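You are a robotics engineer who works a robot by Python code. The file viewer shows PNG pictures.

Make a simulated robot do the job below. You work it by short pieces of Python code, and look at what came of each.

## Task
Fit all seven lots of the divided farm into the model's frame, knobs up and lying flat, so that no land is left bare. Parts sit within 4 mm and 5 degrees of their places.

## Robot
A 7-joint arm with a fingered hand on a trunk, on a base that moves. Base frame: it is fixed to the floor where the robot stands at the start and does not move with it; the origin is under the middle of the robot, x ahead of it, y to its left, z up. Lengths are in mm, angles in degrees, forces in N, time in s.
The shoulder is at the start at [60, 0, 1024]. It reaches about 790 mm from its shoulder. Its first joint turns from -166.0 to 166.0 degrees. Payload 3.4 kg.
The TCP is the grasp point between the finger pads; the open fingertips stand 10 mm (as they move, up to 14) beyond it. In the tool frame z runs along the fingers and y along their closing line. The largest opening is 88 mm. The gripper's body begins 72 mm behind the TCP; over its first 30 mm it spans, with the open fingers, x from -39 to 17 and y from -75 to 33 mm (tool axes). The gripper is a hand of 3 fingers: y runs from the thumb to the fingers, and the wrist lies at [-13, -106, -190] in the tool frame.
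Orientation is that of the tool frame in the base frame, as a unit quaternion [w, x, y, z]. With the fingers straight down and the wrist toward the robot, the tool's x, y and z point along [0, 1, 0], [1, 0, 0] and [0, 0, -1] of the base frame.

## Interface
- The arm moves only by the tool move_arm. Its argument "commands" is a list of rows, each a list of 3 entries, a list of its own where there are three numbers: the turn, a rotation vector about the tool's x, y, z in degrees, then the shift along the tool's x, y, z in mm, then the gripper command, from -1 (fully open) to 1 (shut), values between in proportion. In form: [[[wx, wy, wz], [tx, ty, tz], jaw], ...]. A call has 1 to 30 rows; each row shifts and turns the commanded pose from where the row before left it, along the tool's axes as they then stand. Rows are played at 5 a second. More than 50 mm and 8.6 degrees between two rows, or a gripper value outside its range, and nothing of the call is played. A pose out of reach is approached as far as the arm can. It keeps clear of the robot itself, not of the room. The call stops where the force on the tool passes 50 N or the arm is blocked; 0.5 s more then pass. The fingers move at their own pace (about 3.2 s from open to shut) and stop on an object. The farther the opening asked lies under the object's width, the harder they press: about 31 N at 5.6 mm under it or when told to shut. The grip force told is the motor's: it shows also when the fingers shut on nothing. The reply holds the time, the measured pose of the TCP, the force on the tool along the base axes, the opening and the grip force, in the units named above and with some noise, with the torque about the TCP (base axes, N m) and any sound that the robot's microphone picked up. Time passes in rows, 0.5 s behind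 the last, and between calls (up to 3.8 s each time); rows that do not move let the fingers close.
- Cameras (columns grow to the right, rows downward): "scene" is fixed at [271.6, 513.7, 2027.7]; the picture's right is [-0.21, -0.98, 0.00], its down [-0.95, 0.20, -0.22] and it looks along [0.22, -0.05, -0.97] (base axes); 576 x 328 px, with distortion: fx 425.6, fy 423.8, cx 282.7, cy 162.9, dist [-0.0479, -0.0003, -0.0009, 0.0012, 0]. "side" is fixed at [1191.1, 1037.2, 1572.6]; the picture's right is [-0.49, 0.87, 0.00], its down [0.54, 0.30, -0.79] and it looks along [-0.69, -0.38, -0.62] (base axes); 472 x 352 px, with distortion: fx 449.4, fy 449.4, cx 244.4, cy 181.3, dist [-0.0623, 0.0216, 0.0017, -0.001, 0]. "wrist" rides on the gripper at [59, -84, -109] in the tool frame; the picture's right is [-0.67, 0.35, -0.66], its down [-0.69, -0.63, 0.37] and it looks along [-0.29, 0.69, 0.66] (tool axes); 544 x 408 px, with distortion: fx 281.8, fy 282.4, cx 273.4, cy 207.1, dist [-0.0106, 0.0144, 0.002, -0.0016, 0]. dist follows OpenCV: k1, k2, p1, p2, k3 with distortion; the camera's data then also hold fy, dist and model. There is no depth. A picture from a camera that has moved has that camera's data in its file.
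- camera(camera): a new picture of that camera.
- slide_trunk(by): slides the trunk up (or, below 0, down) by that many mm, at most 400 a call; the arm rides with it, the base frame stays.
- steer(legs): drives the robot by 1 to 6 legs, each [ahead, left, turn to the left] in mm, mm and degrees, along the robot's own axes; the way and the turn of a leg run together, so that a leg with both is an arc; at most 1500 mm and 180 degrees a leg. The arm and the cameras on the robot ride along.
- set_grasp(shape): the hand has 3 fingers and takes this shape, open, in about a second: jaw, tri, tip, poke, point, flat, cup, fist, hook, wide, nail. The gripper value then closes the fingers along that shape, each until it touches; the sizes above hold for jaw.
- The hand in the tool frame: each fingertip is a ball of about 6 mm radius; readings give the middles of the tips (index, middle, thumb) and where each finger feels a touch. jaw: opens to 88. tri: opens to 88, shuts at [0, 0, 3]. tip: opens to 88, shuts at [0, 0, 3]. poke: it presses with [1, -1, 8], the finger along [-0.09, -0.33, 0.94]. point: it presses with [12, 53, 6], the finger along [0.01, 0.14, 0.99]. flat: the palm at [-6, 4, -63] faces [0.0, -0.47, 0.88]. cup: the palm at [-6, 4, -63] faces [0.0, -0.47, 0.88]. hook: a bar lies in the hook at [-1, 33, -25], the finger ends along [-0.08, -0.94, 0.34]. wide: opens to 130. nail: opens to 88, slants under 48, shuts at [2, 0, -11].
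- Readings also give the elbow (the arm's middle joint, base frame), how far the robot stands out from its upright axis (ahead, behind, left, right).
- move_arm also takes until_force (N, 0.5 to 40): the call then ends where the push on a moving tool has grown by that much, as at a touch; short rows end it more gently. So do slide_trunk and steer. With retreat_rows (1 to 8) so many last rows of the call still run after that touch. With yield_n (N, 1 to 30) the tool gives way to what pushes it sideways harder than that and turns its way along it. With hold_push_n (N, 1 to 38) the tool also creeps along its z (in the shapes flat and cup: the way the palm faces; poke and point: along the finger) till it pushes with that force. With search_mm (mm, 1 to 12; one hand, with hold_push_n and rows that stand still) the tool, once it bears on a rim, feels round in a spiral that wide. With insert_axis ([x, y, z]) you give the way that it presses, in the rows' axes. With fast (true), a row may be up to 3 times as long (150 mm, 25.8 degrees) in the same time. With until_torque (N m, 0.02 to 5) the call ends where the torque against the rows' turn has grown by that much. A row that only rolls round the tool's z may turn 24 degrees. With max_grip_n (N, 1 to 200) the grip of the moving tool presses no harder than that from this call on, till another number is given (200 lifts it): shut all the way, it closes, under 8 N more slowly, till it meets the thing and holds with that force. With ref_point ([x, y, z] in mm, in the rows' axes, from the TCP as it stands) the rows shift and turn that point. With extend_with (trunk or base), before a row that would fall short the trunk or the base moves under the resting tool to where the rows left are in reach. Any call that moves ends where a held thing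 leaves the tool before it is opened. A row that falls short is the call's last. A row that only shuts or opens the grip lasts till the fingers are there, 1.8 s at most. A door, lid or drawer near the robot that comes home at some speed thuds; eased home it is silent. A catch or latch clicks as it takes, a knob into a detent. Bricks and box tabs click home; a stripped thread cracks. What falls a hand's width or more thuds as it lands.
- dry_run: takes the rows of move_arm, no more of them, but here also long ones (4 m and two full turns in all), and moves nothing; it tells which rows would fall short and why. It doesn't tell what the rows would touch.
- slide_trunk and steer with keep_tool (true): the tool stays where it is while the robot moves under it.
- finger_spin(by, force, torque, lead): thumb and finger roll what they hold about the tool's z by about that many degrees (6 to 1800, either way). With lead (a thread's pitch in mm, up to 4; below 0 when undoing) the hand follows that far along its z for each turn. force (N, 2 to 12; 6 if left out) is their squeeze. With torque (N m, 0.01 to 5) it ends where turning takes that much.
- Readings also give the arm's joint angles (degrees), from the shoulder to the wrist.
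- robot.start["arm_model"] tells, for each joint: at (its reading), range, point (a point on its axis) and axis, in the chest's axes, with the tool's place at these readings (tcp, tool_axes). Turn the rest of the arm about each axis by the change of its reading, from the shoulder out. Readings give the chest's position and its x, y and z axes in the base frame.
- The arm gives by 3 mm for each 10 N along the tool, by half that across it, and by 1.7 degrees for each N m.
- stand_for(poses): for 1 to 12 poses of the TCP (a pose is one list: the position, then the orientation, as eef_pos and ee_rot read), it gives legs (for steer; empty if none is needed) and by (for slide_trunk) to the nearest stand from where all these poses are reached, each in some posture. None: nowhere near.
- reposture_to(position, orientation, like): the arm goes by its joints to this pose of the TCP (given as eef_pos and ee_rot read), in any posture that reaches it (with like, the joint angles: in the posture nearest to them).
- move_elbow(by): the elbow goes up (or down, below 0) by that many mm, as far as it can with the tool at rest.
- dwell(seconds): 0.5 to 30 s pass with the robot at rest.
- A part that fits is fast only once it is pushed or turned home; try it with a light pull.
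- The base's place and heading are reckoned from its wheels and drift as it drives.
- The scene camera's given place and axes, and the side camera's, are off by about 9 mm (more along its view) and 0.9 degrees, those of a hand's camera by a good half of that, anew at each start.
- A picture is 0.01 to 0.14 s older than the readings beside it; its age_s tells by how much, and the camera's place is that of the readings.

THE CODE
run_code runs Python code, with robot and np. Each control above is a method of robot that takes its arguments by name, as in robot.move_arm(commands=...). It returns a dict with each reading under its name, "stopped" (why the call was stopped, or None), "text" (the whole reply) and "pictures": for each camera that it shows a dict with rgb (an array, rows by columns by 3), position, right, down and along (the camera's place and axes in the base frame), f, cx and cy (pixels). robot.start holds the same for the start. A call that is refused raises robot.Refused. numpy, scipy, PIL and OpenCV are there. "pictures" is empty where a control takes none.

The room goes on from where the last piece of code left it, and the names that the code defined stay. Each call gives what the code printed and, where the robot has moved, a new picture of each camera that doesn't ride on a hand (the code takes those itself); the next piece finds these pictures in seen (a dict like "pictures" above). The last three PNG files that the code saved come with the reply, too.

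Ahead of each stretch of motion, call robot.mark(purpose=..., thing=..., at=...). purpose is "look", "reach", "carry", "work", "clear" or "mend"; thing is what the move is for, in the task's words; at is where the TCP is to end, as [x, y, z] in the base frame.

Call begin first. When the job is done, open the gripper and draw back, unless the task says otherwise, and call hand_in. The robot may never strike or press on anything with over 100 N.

Request:
begin()

```text
The code runs in /workdir/runs/start0.
time: 0.0
eef_pos: [453.4, -49.8, 1056.3]
ee_rot: [0.001, 0.707, 0.707, 0.0]
contact_force: [0.3, 0.5, 0.2]
moment: [0.0, 0.01, -0.02]
width: 87.6
gripper_force: 0.1
shape: jaw
fingertips: [[4.6, 49.9, 2.1], [-8.8, 50.0, 2.9], [0.7, -50.6, 1.2]]
joint angles: [-1.0, -10.8, -11.6, 114.3, 7.0, 40.2, -15.0]
elbow: [45.7, -3.5, 1287.7]
trunk travel left (down, up): [-497.0, 93.0]
robot x, y, heading: [-1.3, 1.5, -0.0]
stands out: [518.0, 245.0, 272.0, 236.0]
chest position: [-0.9, -0.1, 1022.9]
chest axes: [[1.0, 0.0, 0.0005], [0.0, 1.0, -0.0005], [-0.0005, 0.0005, 1.0]]
at 0 s; pictures: scene, side
```

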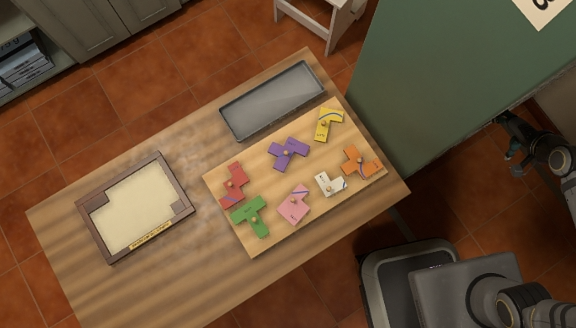

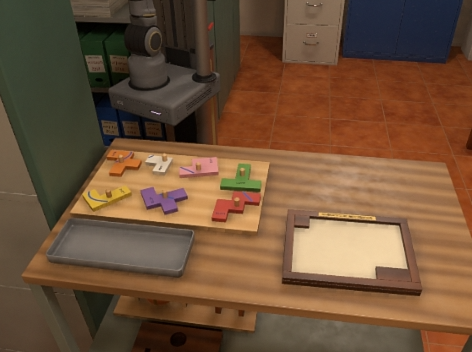

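```python
from PIL import Image
import cv2, json
s=robot.start
print({k:v for k,v in s.items() if k not in('pictures','text')})
for n,p in s['pictures'].items():
    print(n,{k:v for k,v in p.items() if k!='rgb'})
im=Image.fromarray(s['pictures']['scene']['rgb']); im.resize((1728,984),Image.LANCZOS).save('a.png')
im=Image.fromarray(s['pictures']['side']['rgb']); im.resize((1416,1056),Image.LANCZOS).save('b.png')
r=robot.camera(camera='wrist'); p=r['pictures']['wrist']; print({k:v for k,v in p.items() if k!='rgb'})
Image.fromarray(p['rgb']).resize((1088,816),Image.LANCZOS).save('c.png')
```

```text
{'stopped': None, 'time': 0.0, 'eef_pos': [453.4, -49.8, 1056.3], 'ee_rot': [0.001, 0.707, 0.707, 0.0], 'contact_force': [0.3, 0.5, 0.2], 'moment': [0.0, 0.01, -0.02], 'width': 87.6, 'gripper_force': 0.1, 'shape': 'jaw', 'fingertips': [[4.6, 49.9, 2.1], [-8.8, 50.0, 2.9], [0.7, -50.6, 1.2]], 'joint angles': [-1.0, -10.8, -11.6, 114.3, 7.0, 40.2, -15.0], 'elbow': [45.7, -3.5, 1287.7], 'trunk travel left (down, up)': [-497.0, 93.0], 'robot x, y, heading': [-1.3, 1.5, -0.0], 'stands out': [518.0, 245.0, 272.0, 236.0], 'chest position': [-0.9, -0.1, 1022.9], 'chest axes': [[1.0, 0.0, 0.0005], [0.0, 1.0, -0.0005], [-0.0005, 0.0005, 1.0]], 'arm_model': {'at': [-0.97, -10.85, -11.56, 114.27, 6.97, 40.16, -14.97], 'range': [[-164.0, 164.0], [-84.0, 118.0], [-147.0, 147.0], [2.0, 147.0], [-164.0, 164.0], [-115.0, 115.0], [-172.0, 172.0]], 'point': [[60.5, -0.4, -153.2], [60.6, -0.5, 0.3], [45.9, -0.8, 77.1], [44.8, -7.7, 262.4], [147.7, -27.0, 272.1], [349.9, -62.1, 222.3], [392.0, -62.1, 166.3]], 'axis': [[-0.0005, 0.0005, -1.0], [-0.017, 0.9999, 0.0005], [-0.1876, -0.0037, 0.9822], [0.1802, 0.9829, 0.0381], [0.9574, -0.1664, -0.2362], [0.2063, 0.966, 0.1557], [0.6013, 0.0004, -0.799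]], 'slides': [False, False, False, False, False, False, False], 'tcp': [455.7, -49.4, 32.4], 'tool_axes': [[-0.0001, 1.0, 0.0004], [1.0, 0.0001, -0.0007], [-0.0007, 0.0004, -1.0]]}}
scene {'position': array([ 271.6,  513.7, 2027.7]), 'right': array([-0.2072, -0.9783,  0.    ]), 'down': array([-0.9537,  0.202 , -0.2228]), 'along': array([ 0.2179, -0.0462, -0.9749]), 'f': 425.6, 'cx': 282.7, 'cy': 162.9, 'fy': 423.8, 'dist': array([-0.0479, -0.0003, -0.0009,  0.0012,  0.    ]), 'model': 'radial', 'age_s': 0.046}
wrist {'position': array([ 370.2,   12. , 1166. ]), 'right': array([ 0.349 , -0.6696,  0.6556]), 'down': array([-0.6303, -0.6854, -0.3646]), 'along': array([ 0.6935, -0.2861, -0.6613]), 'f': 281.8, 'cx': 273.4, 'cy': 207.1, 'fy': 282.4, 'dist': array([-0.0106,  0.0144,  0.002 , -0.0016,  0.    ]), 'model': 'radial', 'age_s': 0.037}
side {'position': array([1191.1, 1037.2, 1572.6]), 'right': array([-0.4852,  0.8744,  0.    ]), 'down': array([ 0.5389,  0.299 , -0.7875]), 'along': array([-0.6886, -0.3821, -0.6163]), 'f': 449.4, 'cx': 244.4, 'cy': 181.3, 'fy': 449.4, 'dist': array([-0.0623,  0.0216,  0.0017, -0.001 ,  0.    ]), 'model': 'radial', 'age_s': 0.029}
{'position': array([ 370.2,   12. , 1166. ]), 'right': array([ 0.349 , -0.6696,  0.6556]), 'down': array([-0.6303, -0.6854, -0.3646]), 'along': array([ 0.6935, -0.2861, -0.6613]), 'f': 281.8, 'cx': 273.4, 'cy': 207.1, 'fy': 282.4, 'dist': array([-0.0106,  0.0144,  0.002 , -0.0016,  0.    ]), 'model': 'radial', 'age_s': 0.037}
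at 0 s; pictures: a.png, b.png, c.png
```

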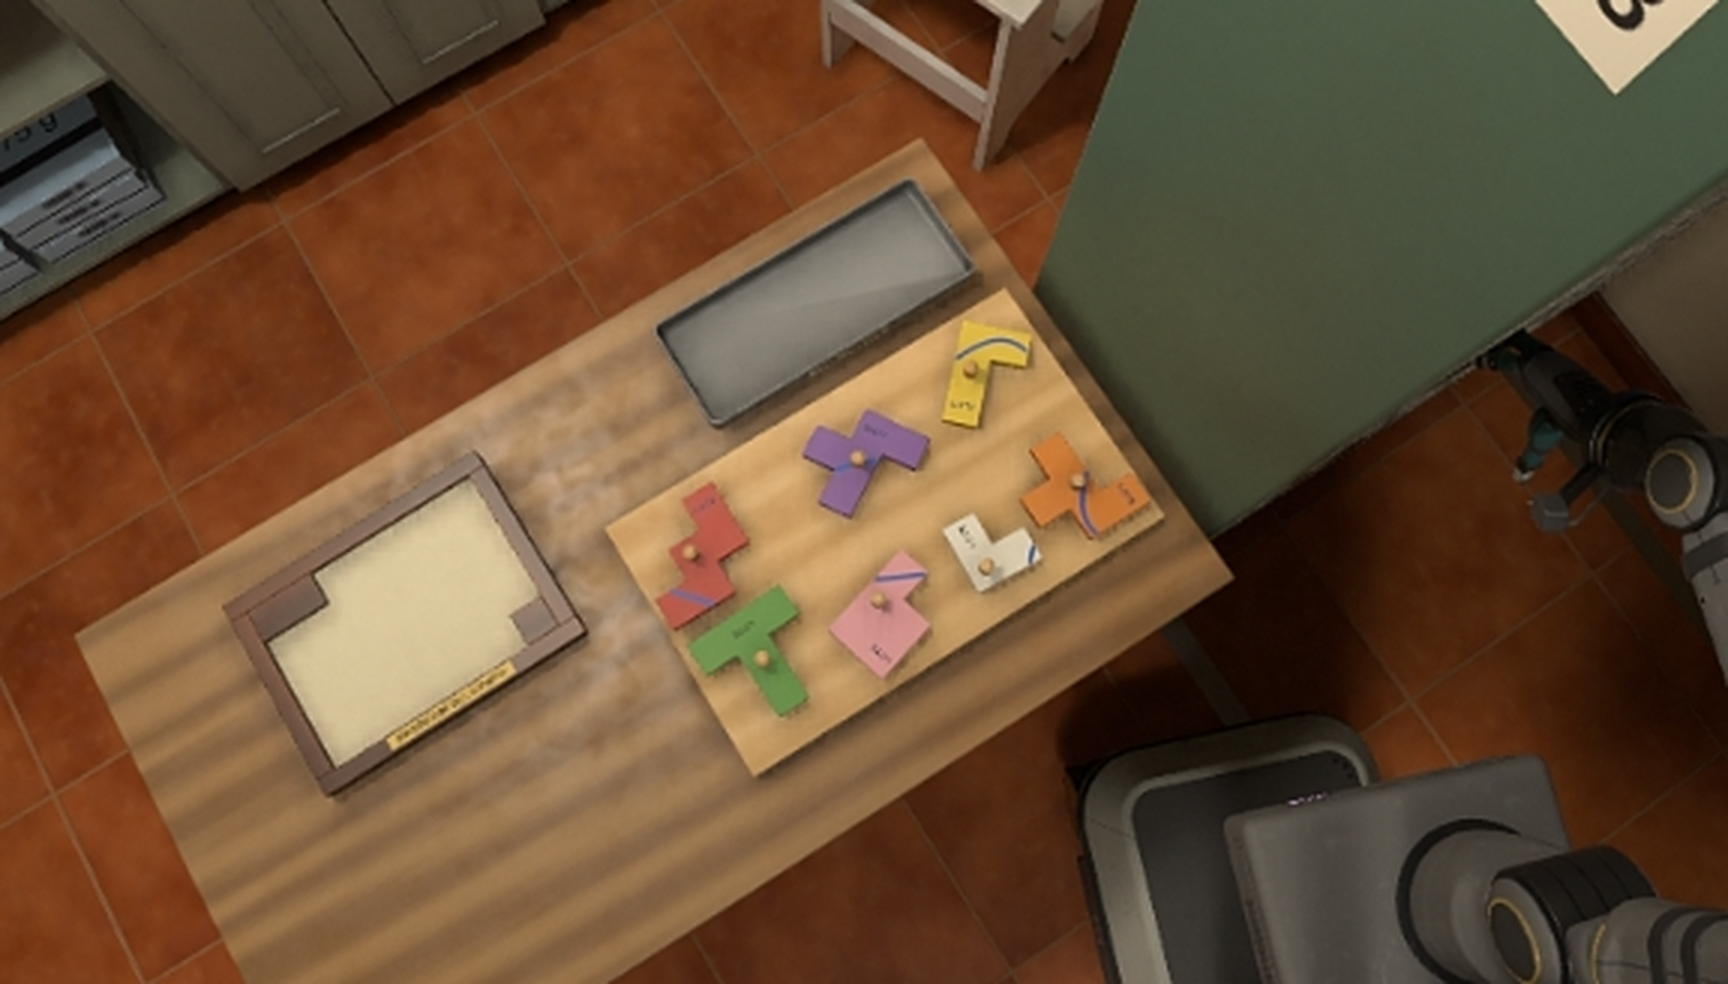

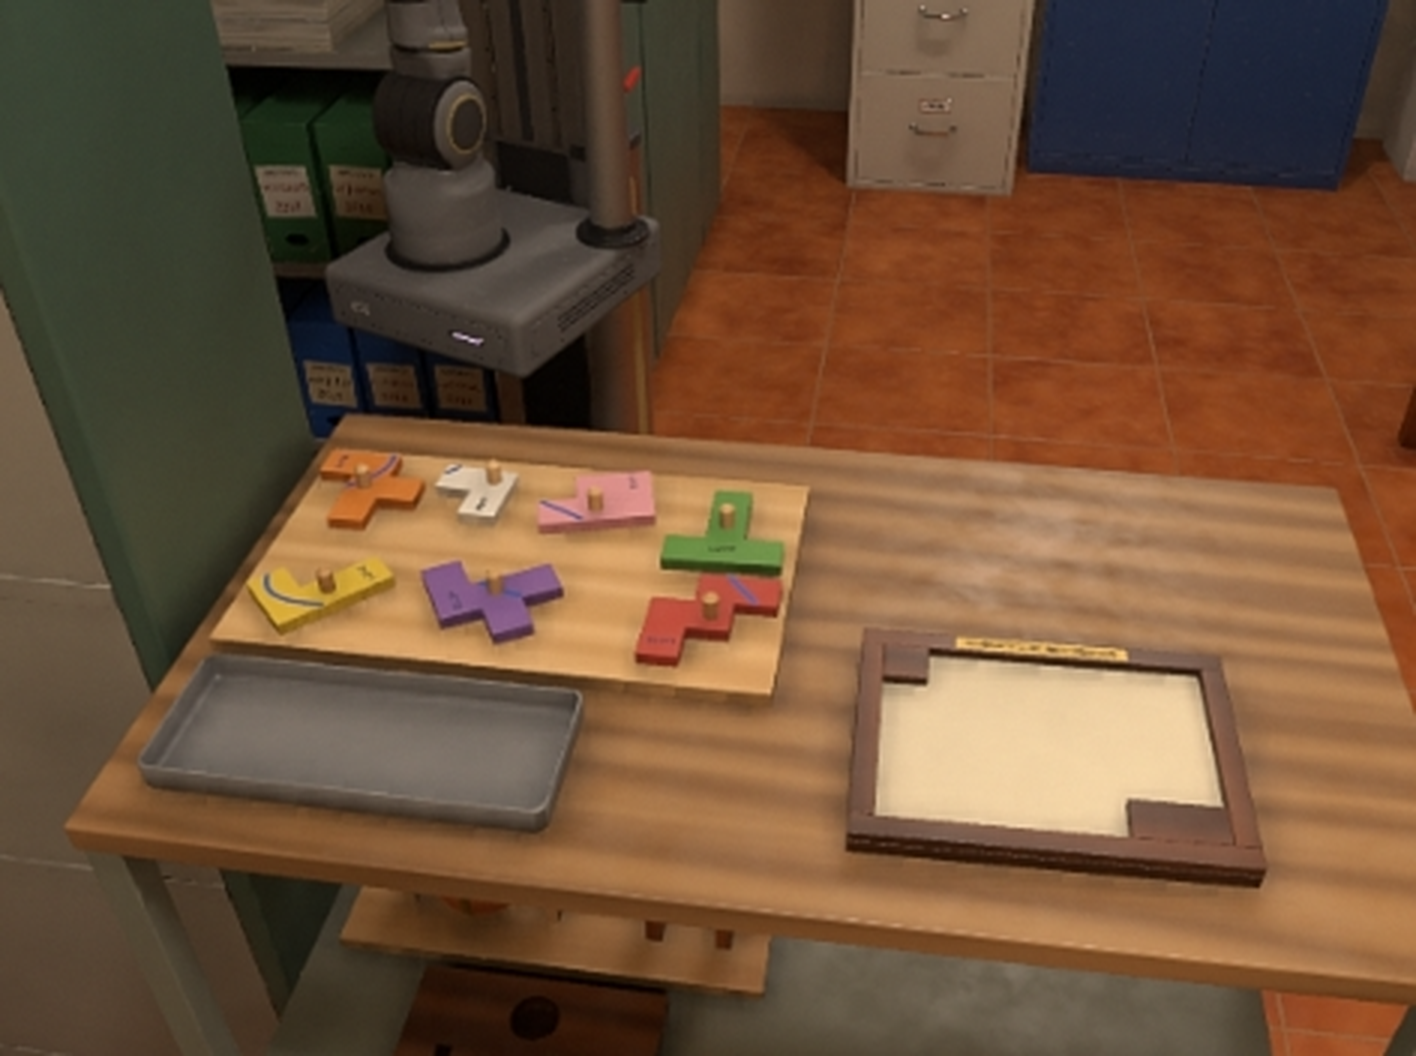

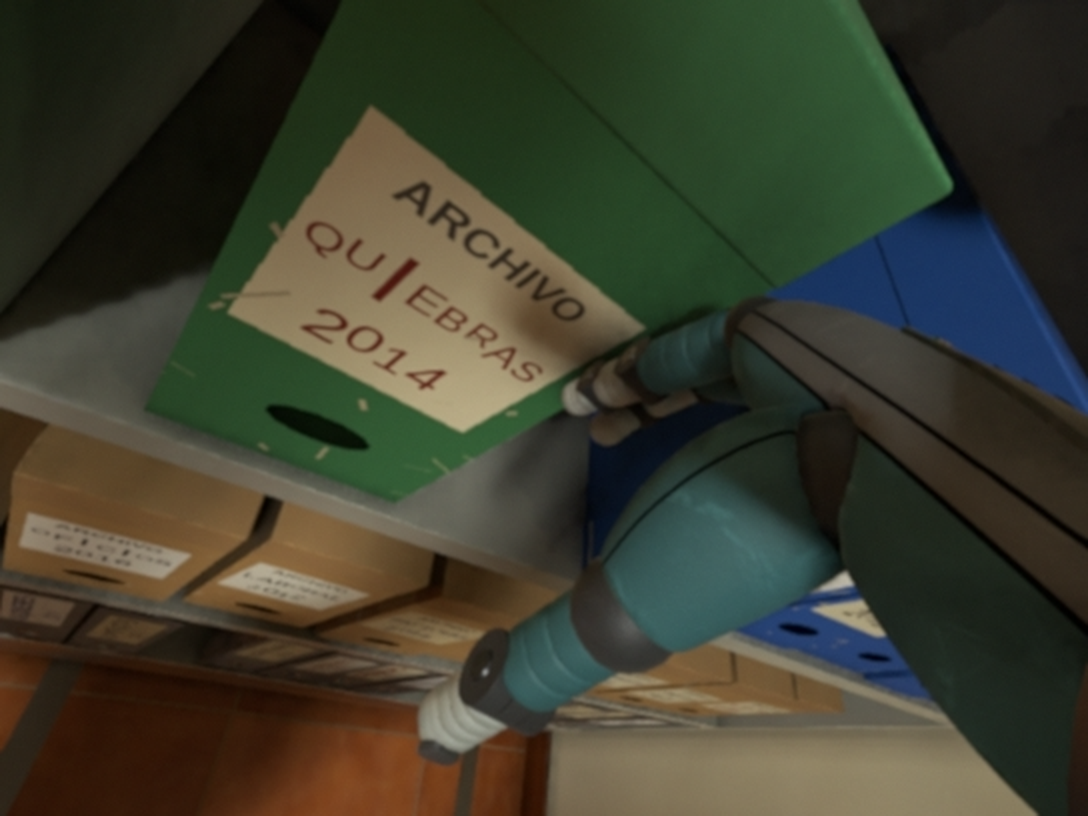

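```python
from scipy.spatial.transform import Rotation as Rot
def K(p): return np.array([[p['f'],0,p['cx']],[0,p['fy'],p['cy']],[0,0,1.]])
def Rm(p): return np.array([p['right'],p['down'],p['along']])
def ray(p,uv):
    uv=np.array(uv,float).reshape(-1,1,2)
    n=cv2.undistortPointsIter(uv,K(p),np.array(p['dist'],float),None,None,(3,50,1e-10)).reshape(-1,2)
    d=np.c_[n,np.ones(len(n))]@Rm(p)
    return d/np.linalg.norm(d,axis=1)[:,None]
def onz(p,uv,z):
    d=ray(p,uv); o=np.array(p['position'])
    return o+d*((z-o[2])/d[:,2])[:,None]
def proj(p,X):
    X=np.array(X,float).reshape(-1,3)
    c=(X-np.array(p['position']))@Rm(p).T
    x=c[:,0]/c[:,2]; y=c[:,1]/c[:,2]
    k1,k2,p1,p2,k3=p['dist']; r2=x*x+y*y
    g=1+k1*r2+k2*r2**2+k3*r2**3
    xd=x*g+2*p1*x*y+p2*(r2+2*x*x); yd=y*g+p1*(r2+2*y*y)+2*p2*x*y
    return np.c_[p['f']*xd+p['cx'],p['fy']*yd+p['cy']]
def tri(obs):
    A=np.zeros((3,3));b=np.zeros(3);L=[]
    for p,uv in obs:
        d=ray(p,uv)[0];o=np.array(p['position']);M=np.eye(3)-np.outer(d,d);A+=M;b+=M@o;L.append((M,o))
    X=np.linalg.solve(A,b)
    return X,[float(np.linalg.norm(M@(X-o))) for M,o in L]
def avg(cam,n=8):
    acc=0
    for i in range(n):
        p=robot.camera(camera=cam)['pictures'][cam]; acc=acc+p['rgb'].astype(np.float32)
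    p=dict(p); p['rgb']=acc/n; return p
def save(a,name,s=1):
    a=np.clip(a,0,255).astype(np.uint8)
    if s!=1: a=cv2.resize(a,None,fx=s,fy=s,interpolation=cv2.INTER_CUBIC)
    Image.fromarray(a).save(name)
SC=avg('scene',12); SD=avg('side',12)
def u(x,y): return ((x+.5)/3-.5,(y+.5)/3-.5)
pts={'tabFR':((921,139),(68,825)),'tabNR':((1233,577),(345,416)),'brdFR':((1005,289),(211,637)),'brdFL':((607,528),(772,694)),'brdNL':((757,775),(809,488)),
'frFR':((477,451),(848,838)),'frFL':((222,608),(1265,872)),'frNL':((329,794),(1221,657)),'frNR':((586,631),(864,629)),
'kY':((971,370),(324,574)),'kPu':((857,458),(492,575)),'kO':((1078,481),(362,469)),'kW':((987,567),(493,465)),'kPi':((878,600),(595,492)),'kG':((762,659),(727,509)),'kR':((689,552),(711,598))}
for k,(a,b) in pts.items():
    X,e=tri([(SC,u(*a)),(SD,u(*b))]); print(k,X.round(1),np.round(e,1))
print(robot.camera(camera='scene')['text'])
save(SC['rgb'][85:270,190:400],'a.png',7); save(SC['rgb'][140:275,65:205],'b.png',8)
```

```text
tabFR [880.3 313.6 833.8] [7.2 7.2]
tabNR [375.7 125.  836.4] [6.1 6.1]
brdFR [696.3 271.9 851.1] [7.1 7.1]
brdFL [540.  697.  854.4] [10.1 10.1]
brdNL [287.8 602.8 855.2] [9.9 9.9]
frFR [639.5 806.9 855.8] [10.7 10.7]
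frFL [ 539.4 1063.1  862.2] [10.3 10.3]
frNL [349.3 986.2 865. ] [12.8 12.8]
frNR [447.3 730.9 862.3] [9.8 9.8]
kY [614.4 327.4 879.6] [5.7 5.7]
kPu [551.9 451.2 882.6] [6.2 6.2]
kO [487.8 256.7 883.2] [6.3 6.3]
kW [427.  357.6 883.9] [6.5 6.5]
kPi [417.9 461.2 884. ] [6.9 6.9]
kG [386.9 574.8 885.8] [8. 8.]
kR [495.8 621.1 885.9] [8.2 8.2]
taken
at 0 s; pictures: a.png, b.png
```

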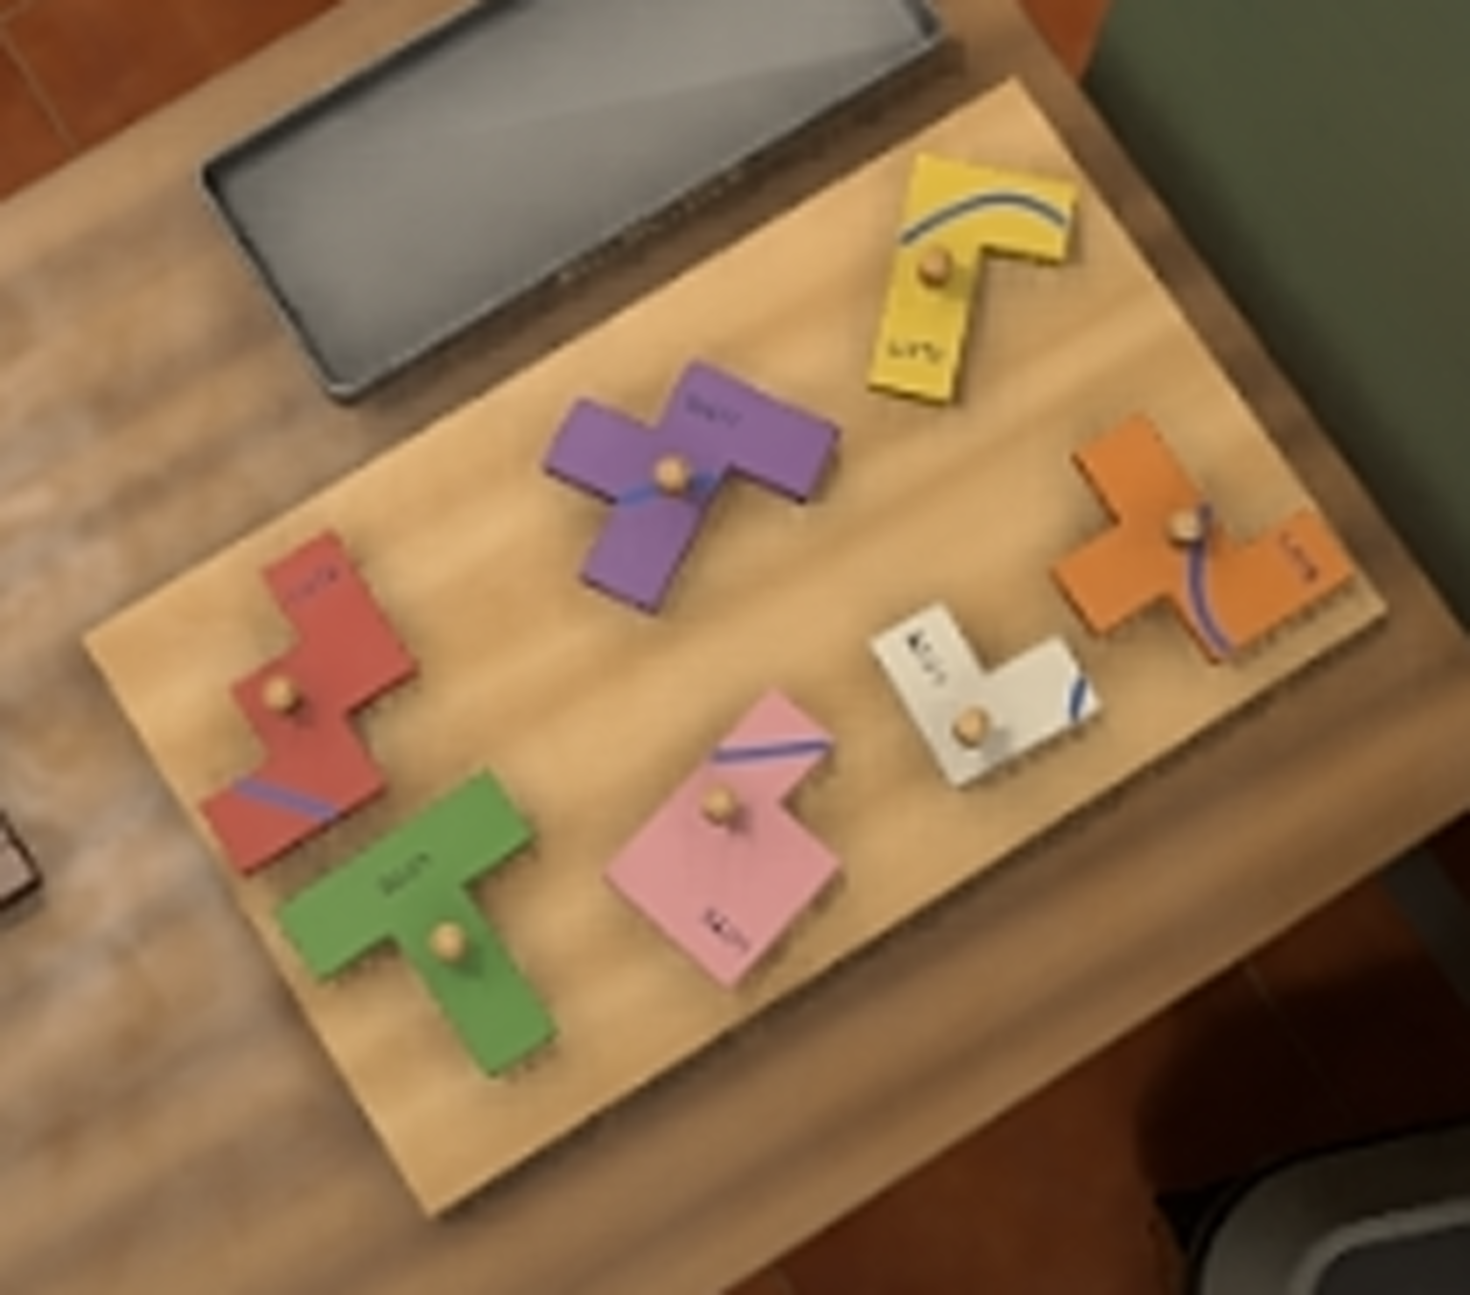

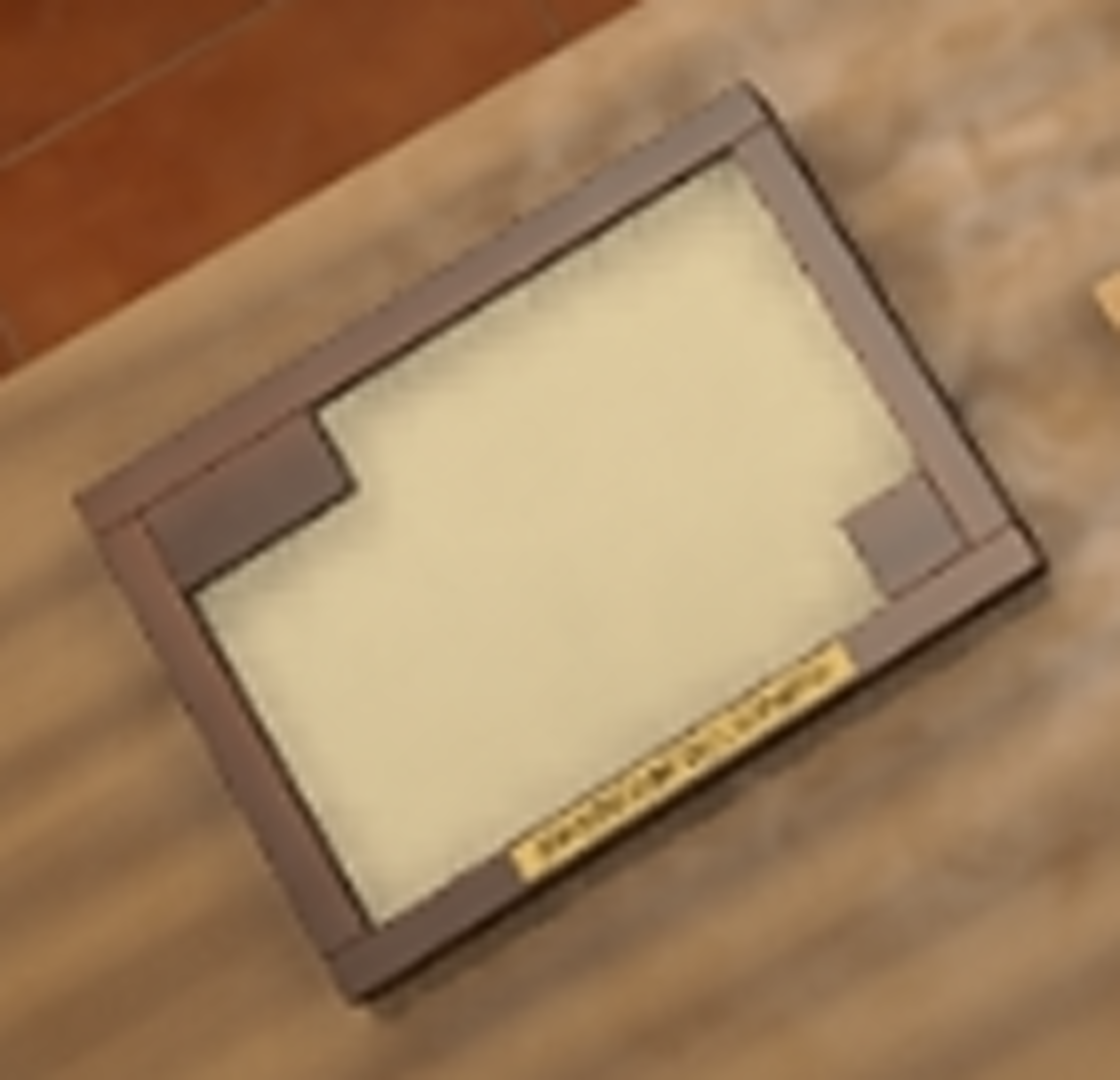

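```python
def rect(p,c,ang,w,h,z,s=3):
    # view: up = direction ang (deg), centre c; w,h mm
    a=np.radians(ang); ex=np.array([np.cos(a),np.sin(a),0]); ey=np.array([-np.sin(a),np.cos(a),0])
    W,H=int(w*s),int(h*s)
    jj,ii=np.meshgrid(np.arange(W),np.arange(H))
    X=np.array([c[0],c[1],z])+(-(ii-H/2)/s)[...,None]*ex+(-(jj-W/2)/s)[...,None]*ey
    uv=proj(p,X.reshape(-1,3)).reshape(H,W,2).astype(np.float32)
    dep=((X-np.array(p['position']))@np.array(p['along']))
    uv[dep<=10]=-100
    return cv2.remap(p['rgb'].astype(np.float32),uv[...,0],uv[...,1],cv2.INTER_CUBIC)
save(rect(SC,(490,440),20.5,500,320,865),'a.png')
save(rect(SD,(490,440),20.5,500,320,865),'b.png')
save(np.vstack([rect(SC,(495,897),20.5,340,260,860,2.5),rect(SD,(495,897),20.5,340,260,860,2.5)]),'c.png')
```

```text
at 0 s; pictures: a.png, b.png, c.png
```

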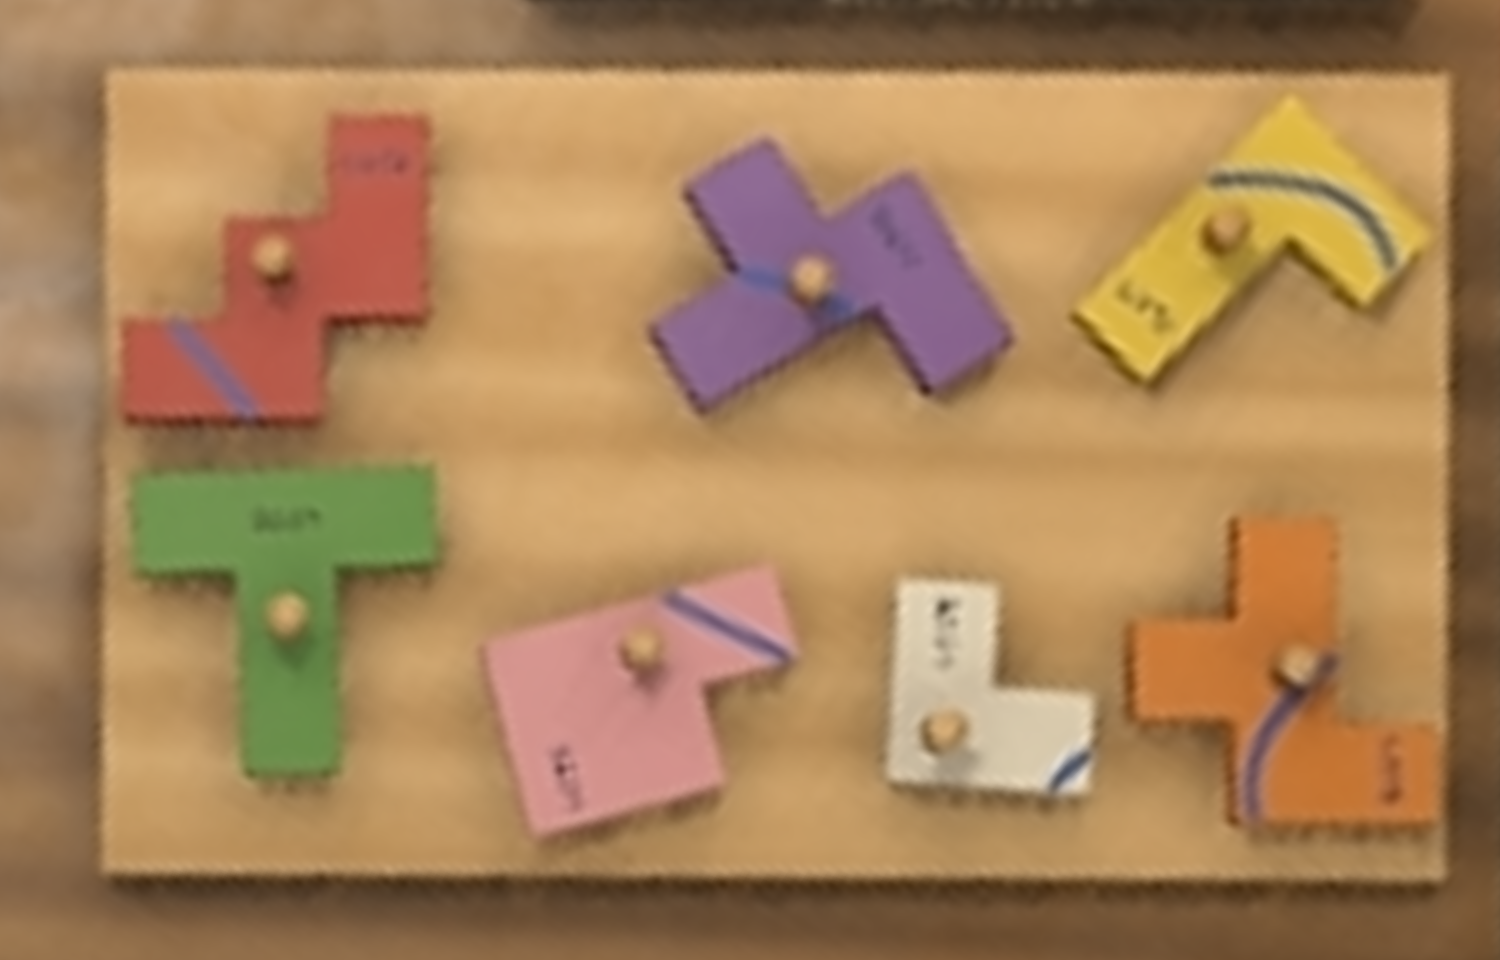

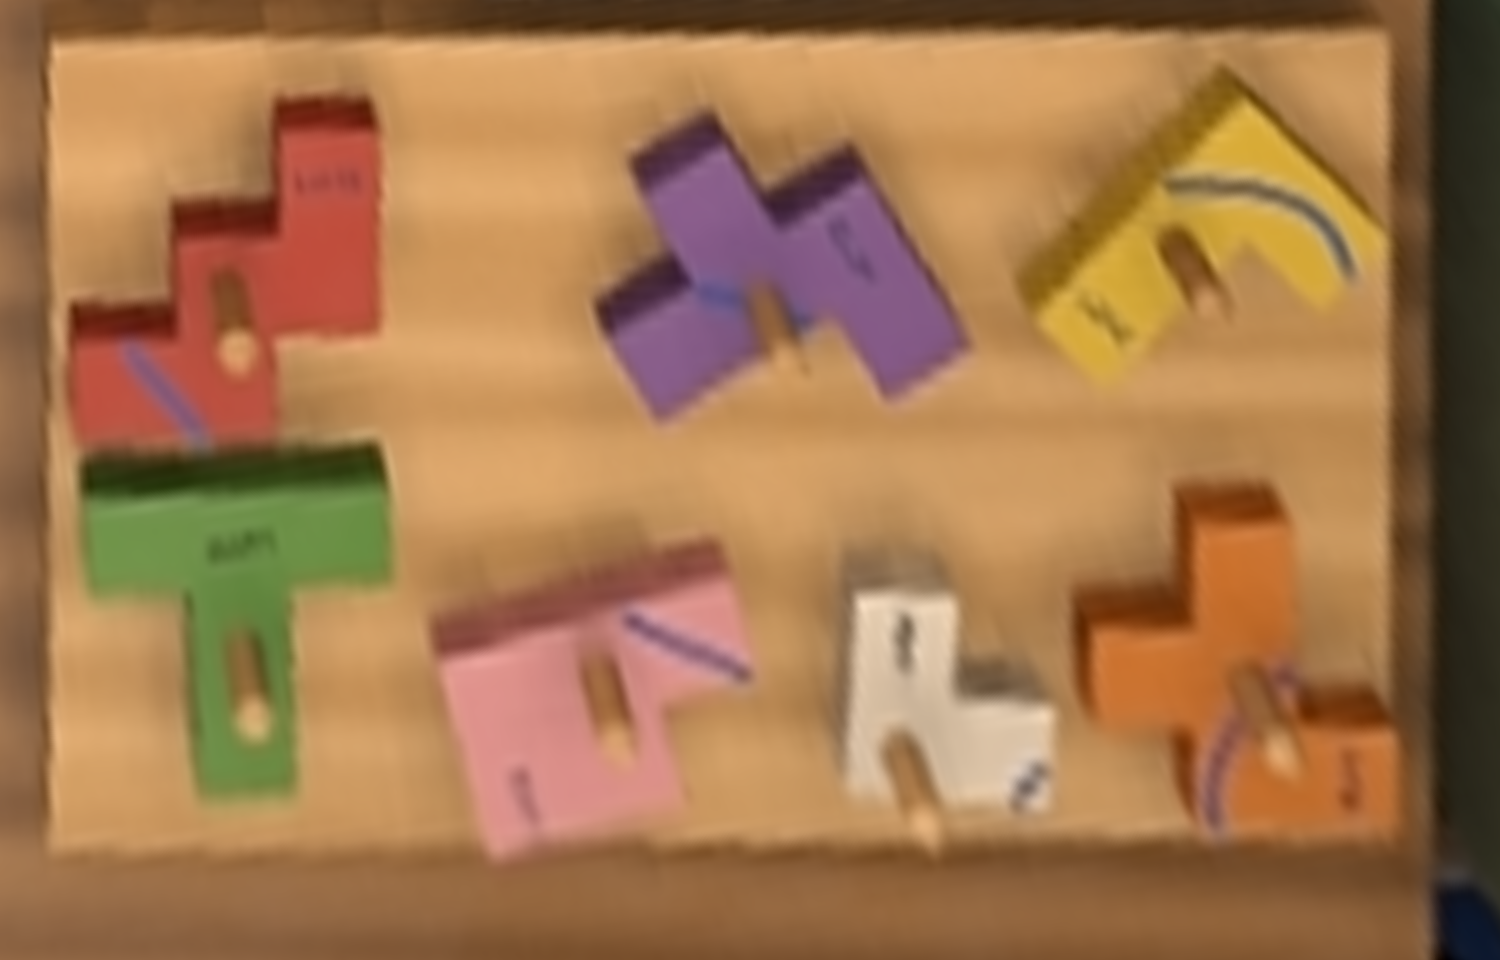

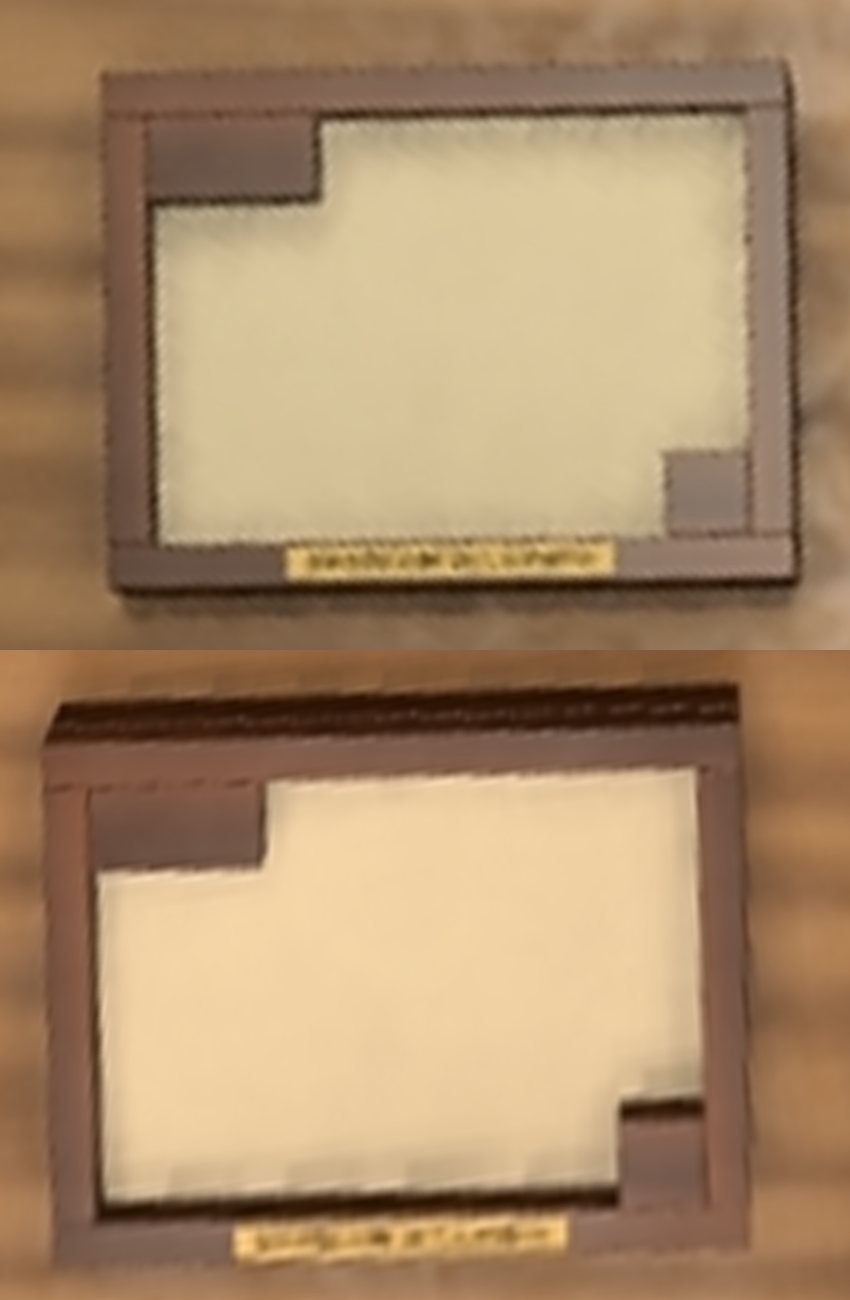

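```python
PC={'R':[(0,0),(1,0),(1,1),(0,-1),(-1,-1)],'G':[(0,0),(0,-1),(0,1),(-1,1),(1,1)],'P':[(0,0),(1,0),(-1,0),(-1,-1),(0,-1)],
'W':[(0,0),(0,1),(1,0)],'O':[(0,0),(0,1),(-1,0),(0,-1),(1,-1)],'U':[(0,0),(0,1),(-1,0),(1,0),(1,-1)],'Y':[(0,0),(-1,0),(1,0),(1,-1)]}
A0={'R':0,'G':1.5,'P':15,'W':-3,'O':-1,'U':30,'Y':46}
free={(x,y) for x in range(7) for y in range(5)}-{(0,4),(1,4),(6,0)}
def rotc(c,k):
    for _ in range(k): c=[(-y,x) for x,y in c]
    return c
sols=[]
def solve(fr,left,cur):
    if not left: sols.append(dict(cur)); return
    t=min(fr)
    for n in left:
        for k in range(4):
            c=rotc(PC[n],k)
            m=min(c); o=(t[0]-m[0],t[1]-m[1])
            cc={(x+o[0],y+o[1]) for x,y in c}
            if cc<=fr:
                cur[n]=(o,k); solve(fr-cc,left-{n},cur); del cur[n]
solve(free,set(PC),{})
for s_ in sols:
    g=[['#']*7 for _ in range(5)]
    for n,(o,k) in s_.items():
        for i,(x,y) in enumerate(rotc(PC[n],k)): g[4-y-o[1]][x+o[0]]=n if i==0 else n.lower()
    print('\n'.join(' '.join(r) for r in g)); print({n:(o,k,(k*90-A0[n]+180)%360-180) for n,(o,k) in s_.items()})
g=255*(np.clip(SC['rgb'],0,255)/255)**0.6
save(g[0:328,330:576],'a.png',4)
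g=255*(np.clip(SD['rgb'],0,255)/255)**0.6
save(g[0:200,0:300],'b.png',5)
W0=avg('wrist',4)
```

```text
# # W w r p p
y y w R r p P
Y g r r o u p
y G o O o U u
g g g o u u #
{'G': ((1, 1), 2, 178.5), 'Y': ((0, 2), 1, 44), 'O': ((3, 1), 1, 91), 'R': ((3, 3), 0, 0), 'W': ((2, 4), 3, -87), 'U': ((5, 1), 3, -120), 'P': ((6, 3), 3, -105)}
at 0 s; pictures: a.png, b.png
```

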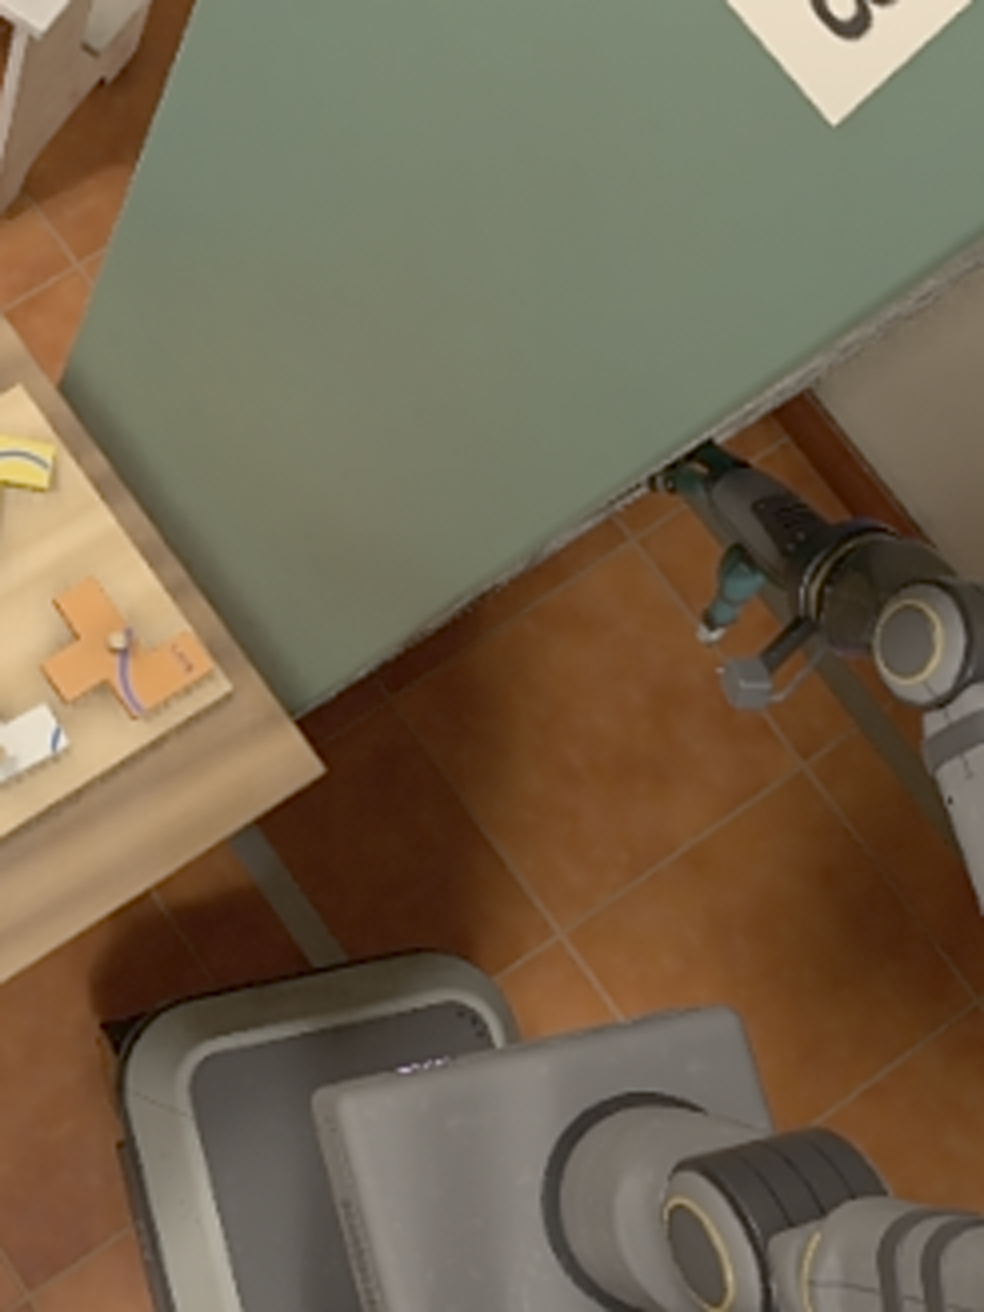

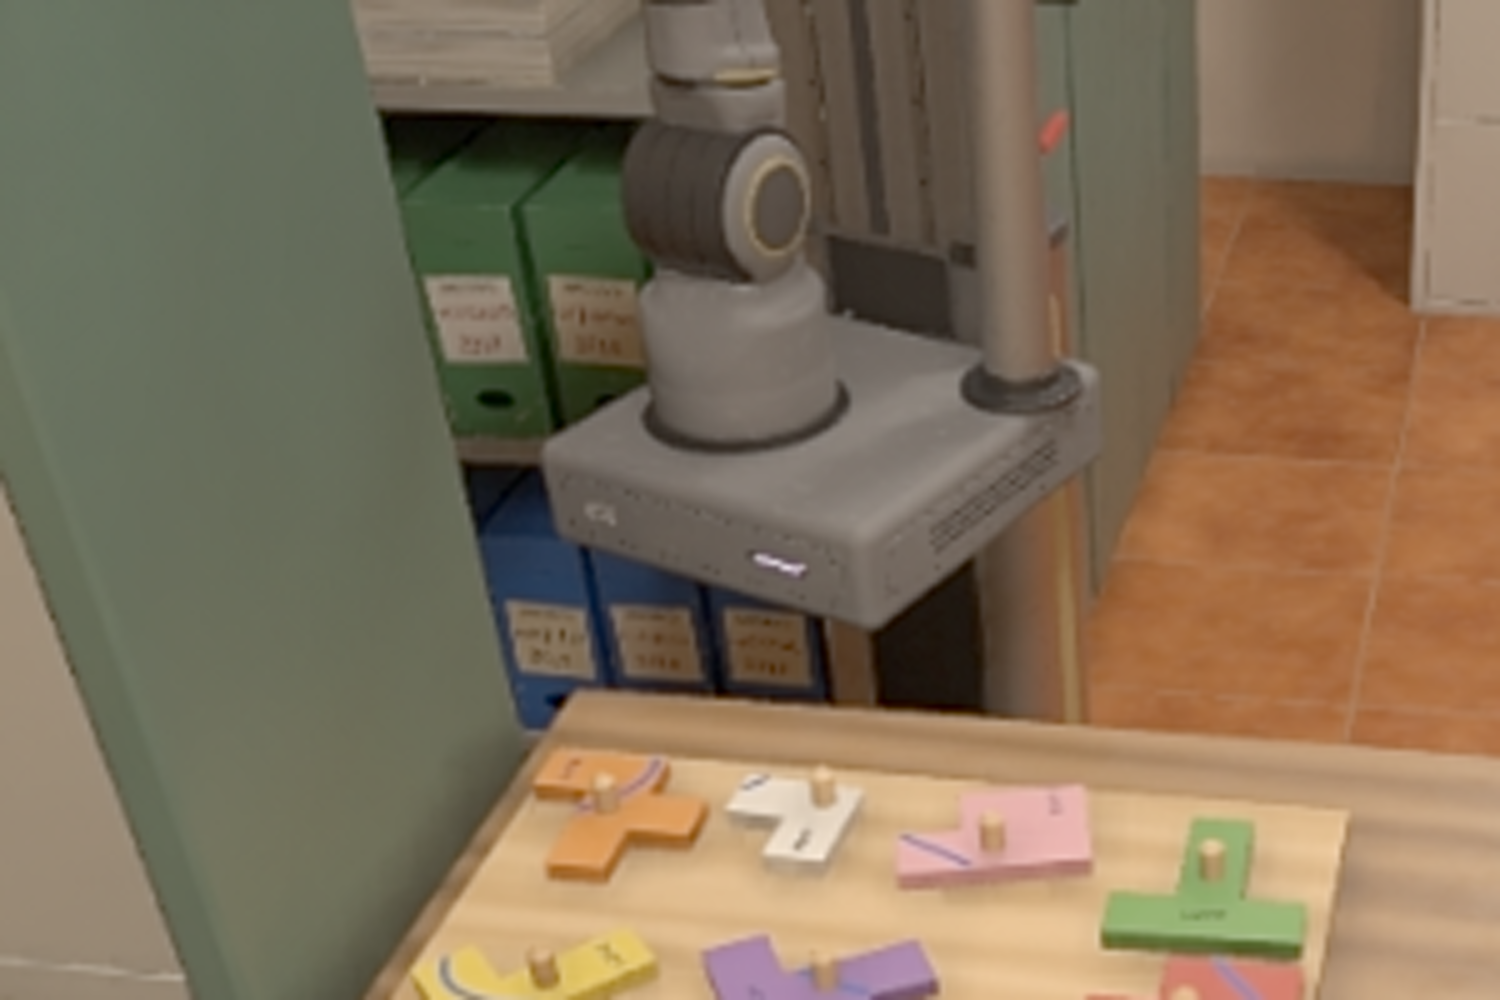

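```python
SOL=sols[0]
TH=np.radians(20.3); EU=np.array([np.cos(TH),np.sin(TH),0]); EV=np.array([-np.sin(TH),np.cos(TH),0])
def uv_(X): X=np.array(X).reshape(-1,3); return np.c_[X@EU,X@EV,X[:,2]].round(0)
c=EU*0+EV*400
a=rect(SC,c,20.3,2400,2400,0,0.4); b=rect(SD,c,20.3,2400,2400,0,0.4)
def grid(a):
    a=(255*(np.clip(a,0,255)/255)**0.7).astype(np.uint8).copy()
    for t in range(-1200,1201,200):
        i=int(480-t*0.4); cv2.line(a,(0,i),(960,i),(0,255,255),1); cv2.putText(a,'u%d'%t,(2,i-2),0,0.4,(255,255,255))
        cv2.line(a,(i,0),(i,960),(0,255,255),1); cv2.putText(a,'v%d'%(t+400),(i+2,12),0,0.4,(255,255,255))
    return a
save(np.hstack([grid(a),grid(b)]),'a.png')
print('rear shelf corner',uv_(onz(SD,[(1095/5,600/5),(1200/5,335/5)],0)))
print('platform',uv_(tri([(SC,(330+315/4,1095/4)),(SD,(868/5,535/5))])[0]),tri([(SC,(330+315/4,1095/4)),(SD,(868/5,535/5))]))
print('platform',tri([(SC,(330+738/4,1008/4)),(SD,(545/5,445/5))]))
for z in (200,300,400): print(z,onz(SC,[(330+300/4,968/4),(330+125/4,1100/4),(330+520/4,1040/4)],z).round(0))
# shelf near vertical edge: intersect the two vertical planes
def vedge(a,b):
    d1=ray(SC,a)[0][:2]; d2=ray(SD,b)[0][:2]
    t=np.linalg.solve(np.c_[d1,-d2],(SD['position']-SC['position'])[:2]); return np.r_[SC['position'][:2]+t[0]*d1,0]
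print('shelf near edge',uv_(vedge((330+600/4,500/4),(430/5,330/5))),'far',uv_(vedge((330+130/4,200/4),(100/5,740/5))))
save(255*(np.clip(SD['rgb'][250:352,0:472],0,255)/255)**0.7,'b.png',4)
```

```text
rear shelf corner [[-1160.   -22.     0.]
 [-2058.   -20.     0.]]
platform [[219. 127. 859.]] (array([161.64510473, 195.46590517, 859.05003273]), [4.136500458282709, 4.136500458282683])
platform (array([ 151.0022941 , -104.68723581,  850.47692753]), [8.533005683754489, 8.53300568375448])
200 [[ 234.   -9.  200.]
 [ 141.  206.  200.]
 [ 111. -218.  200.]]
300 [[ 236.   20.  300.]
 [ 148.  223.  300.]
 [ 120. -178.  300.]]
400 [[ 238.   48.  400.]
 [ 155.  240.  400.]
 [ 128. -138.  400.]]
shelf near edge [[442. -22.   0.]] far [[754. -47.   0.]]
at 0 s; pictures: a.png, b.png
```

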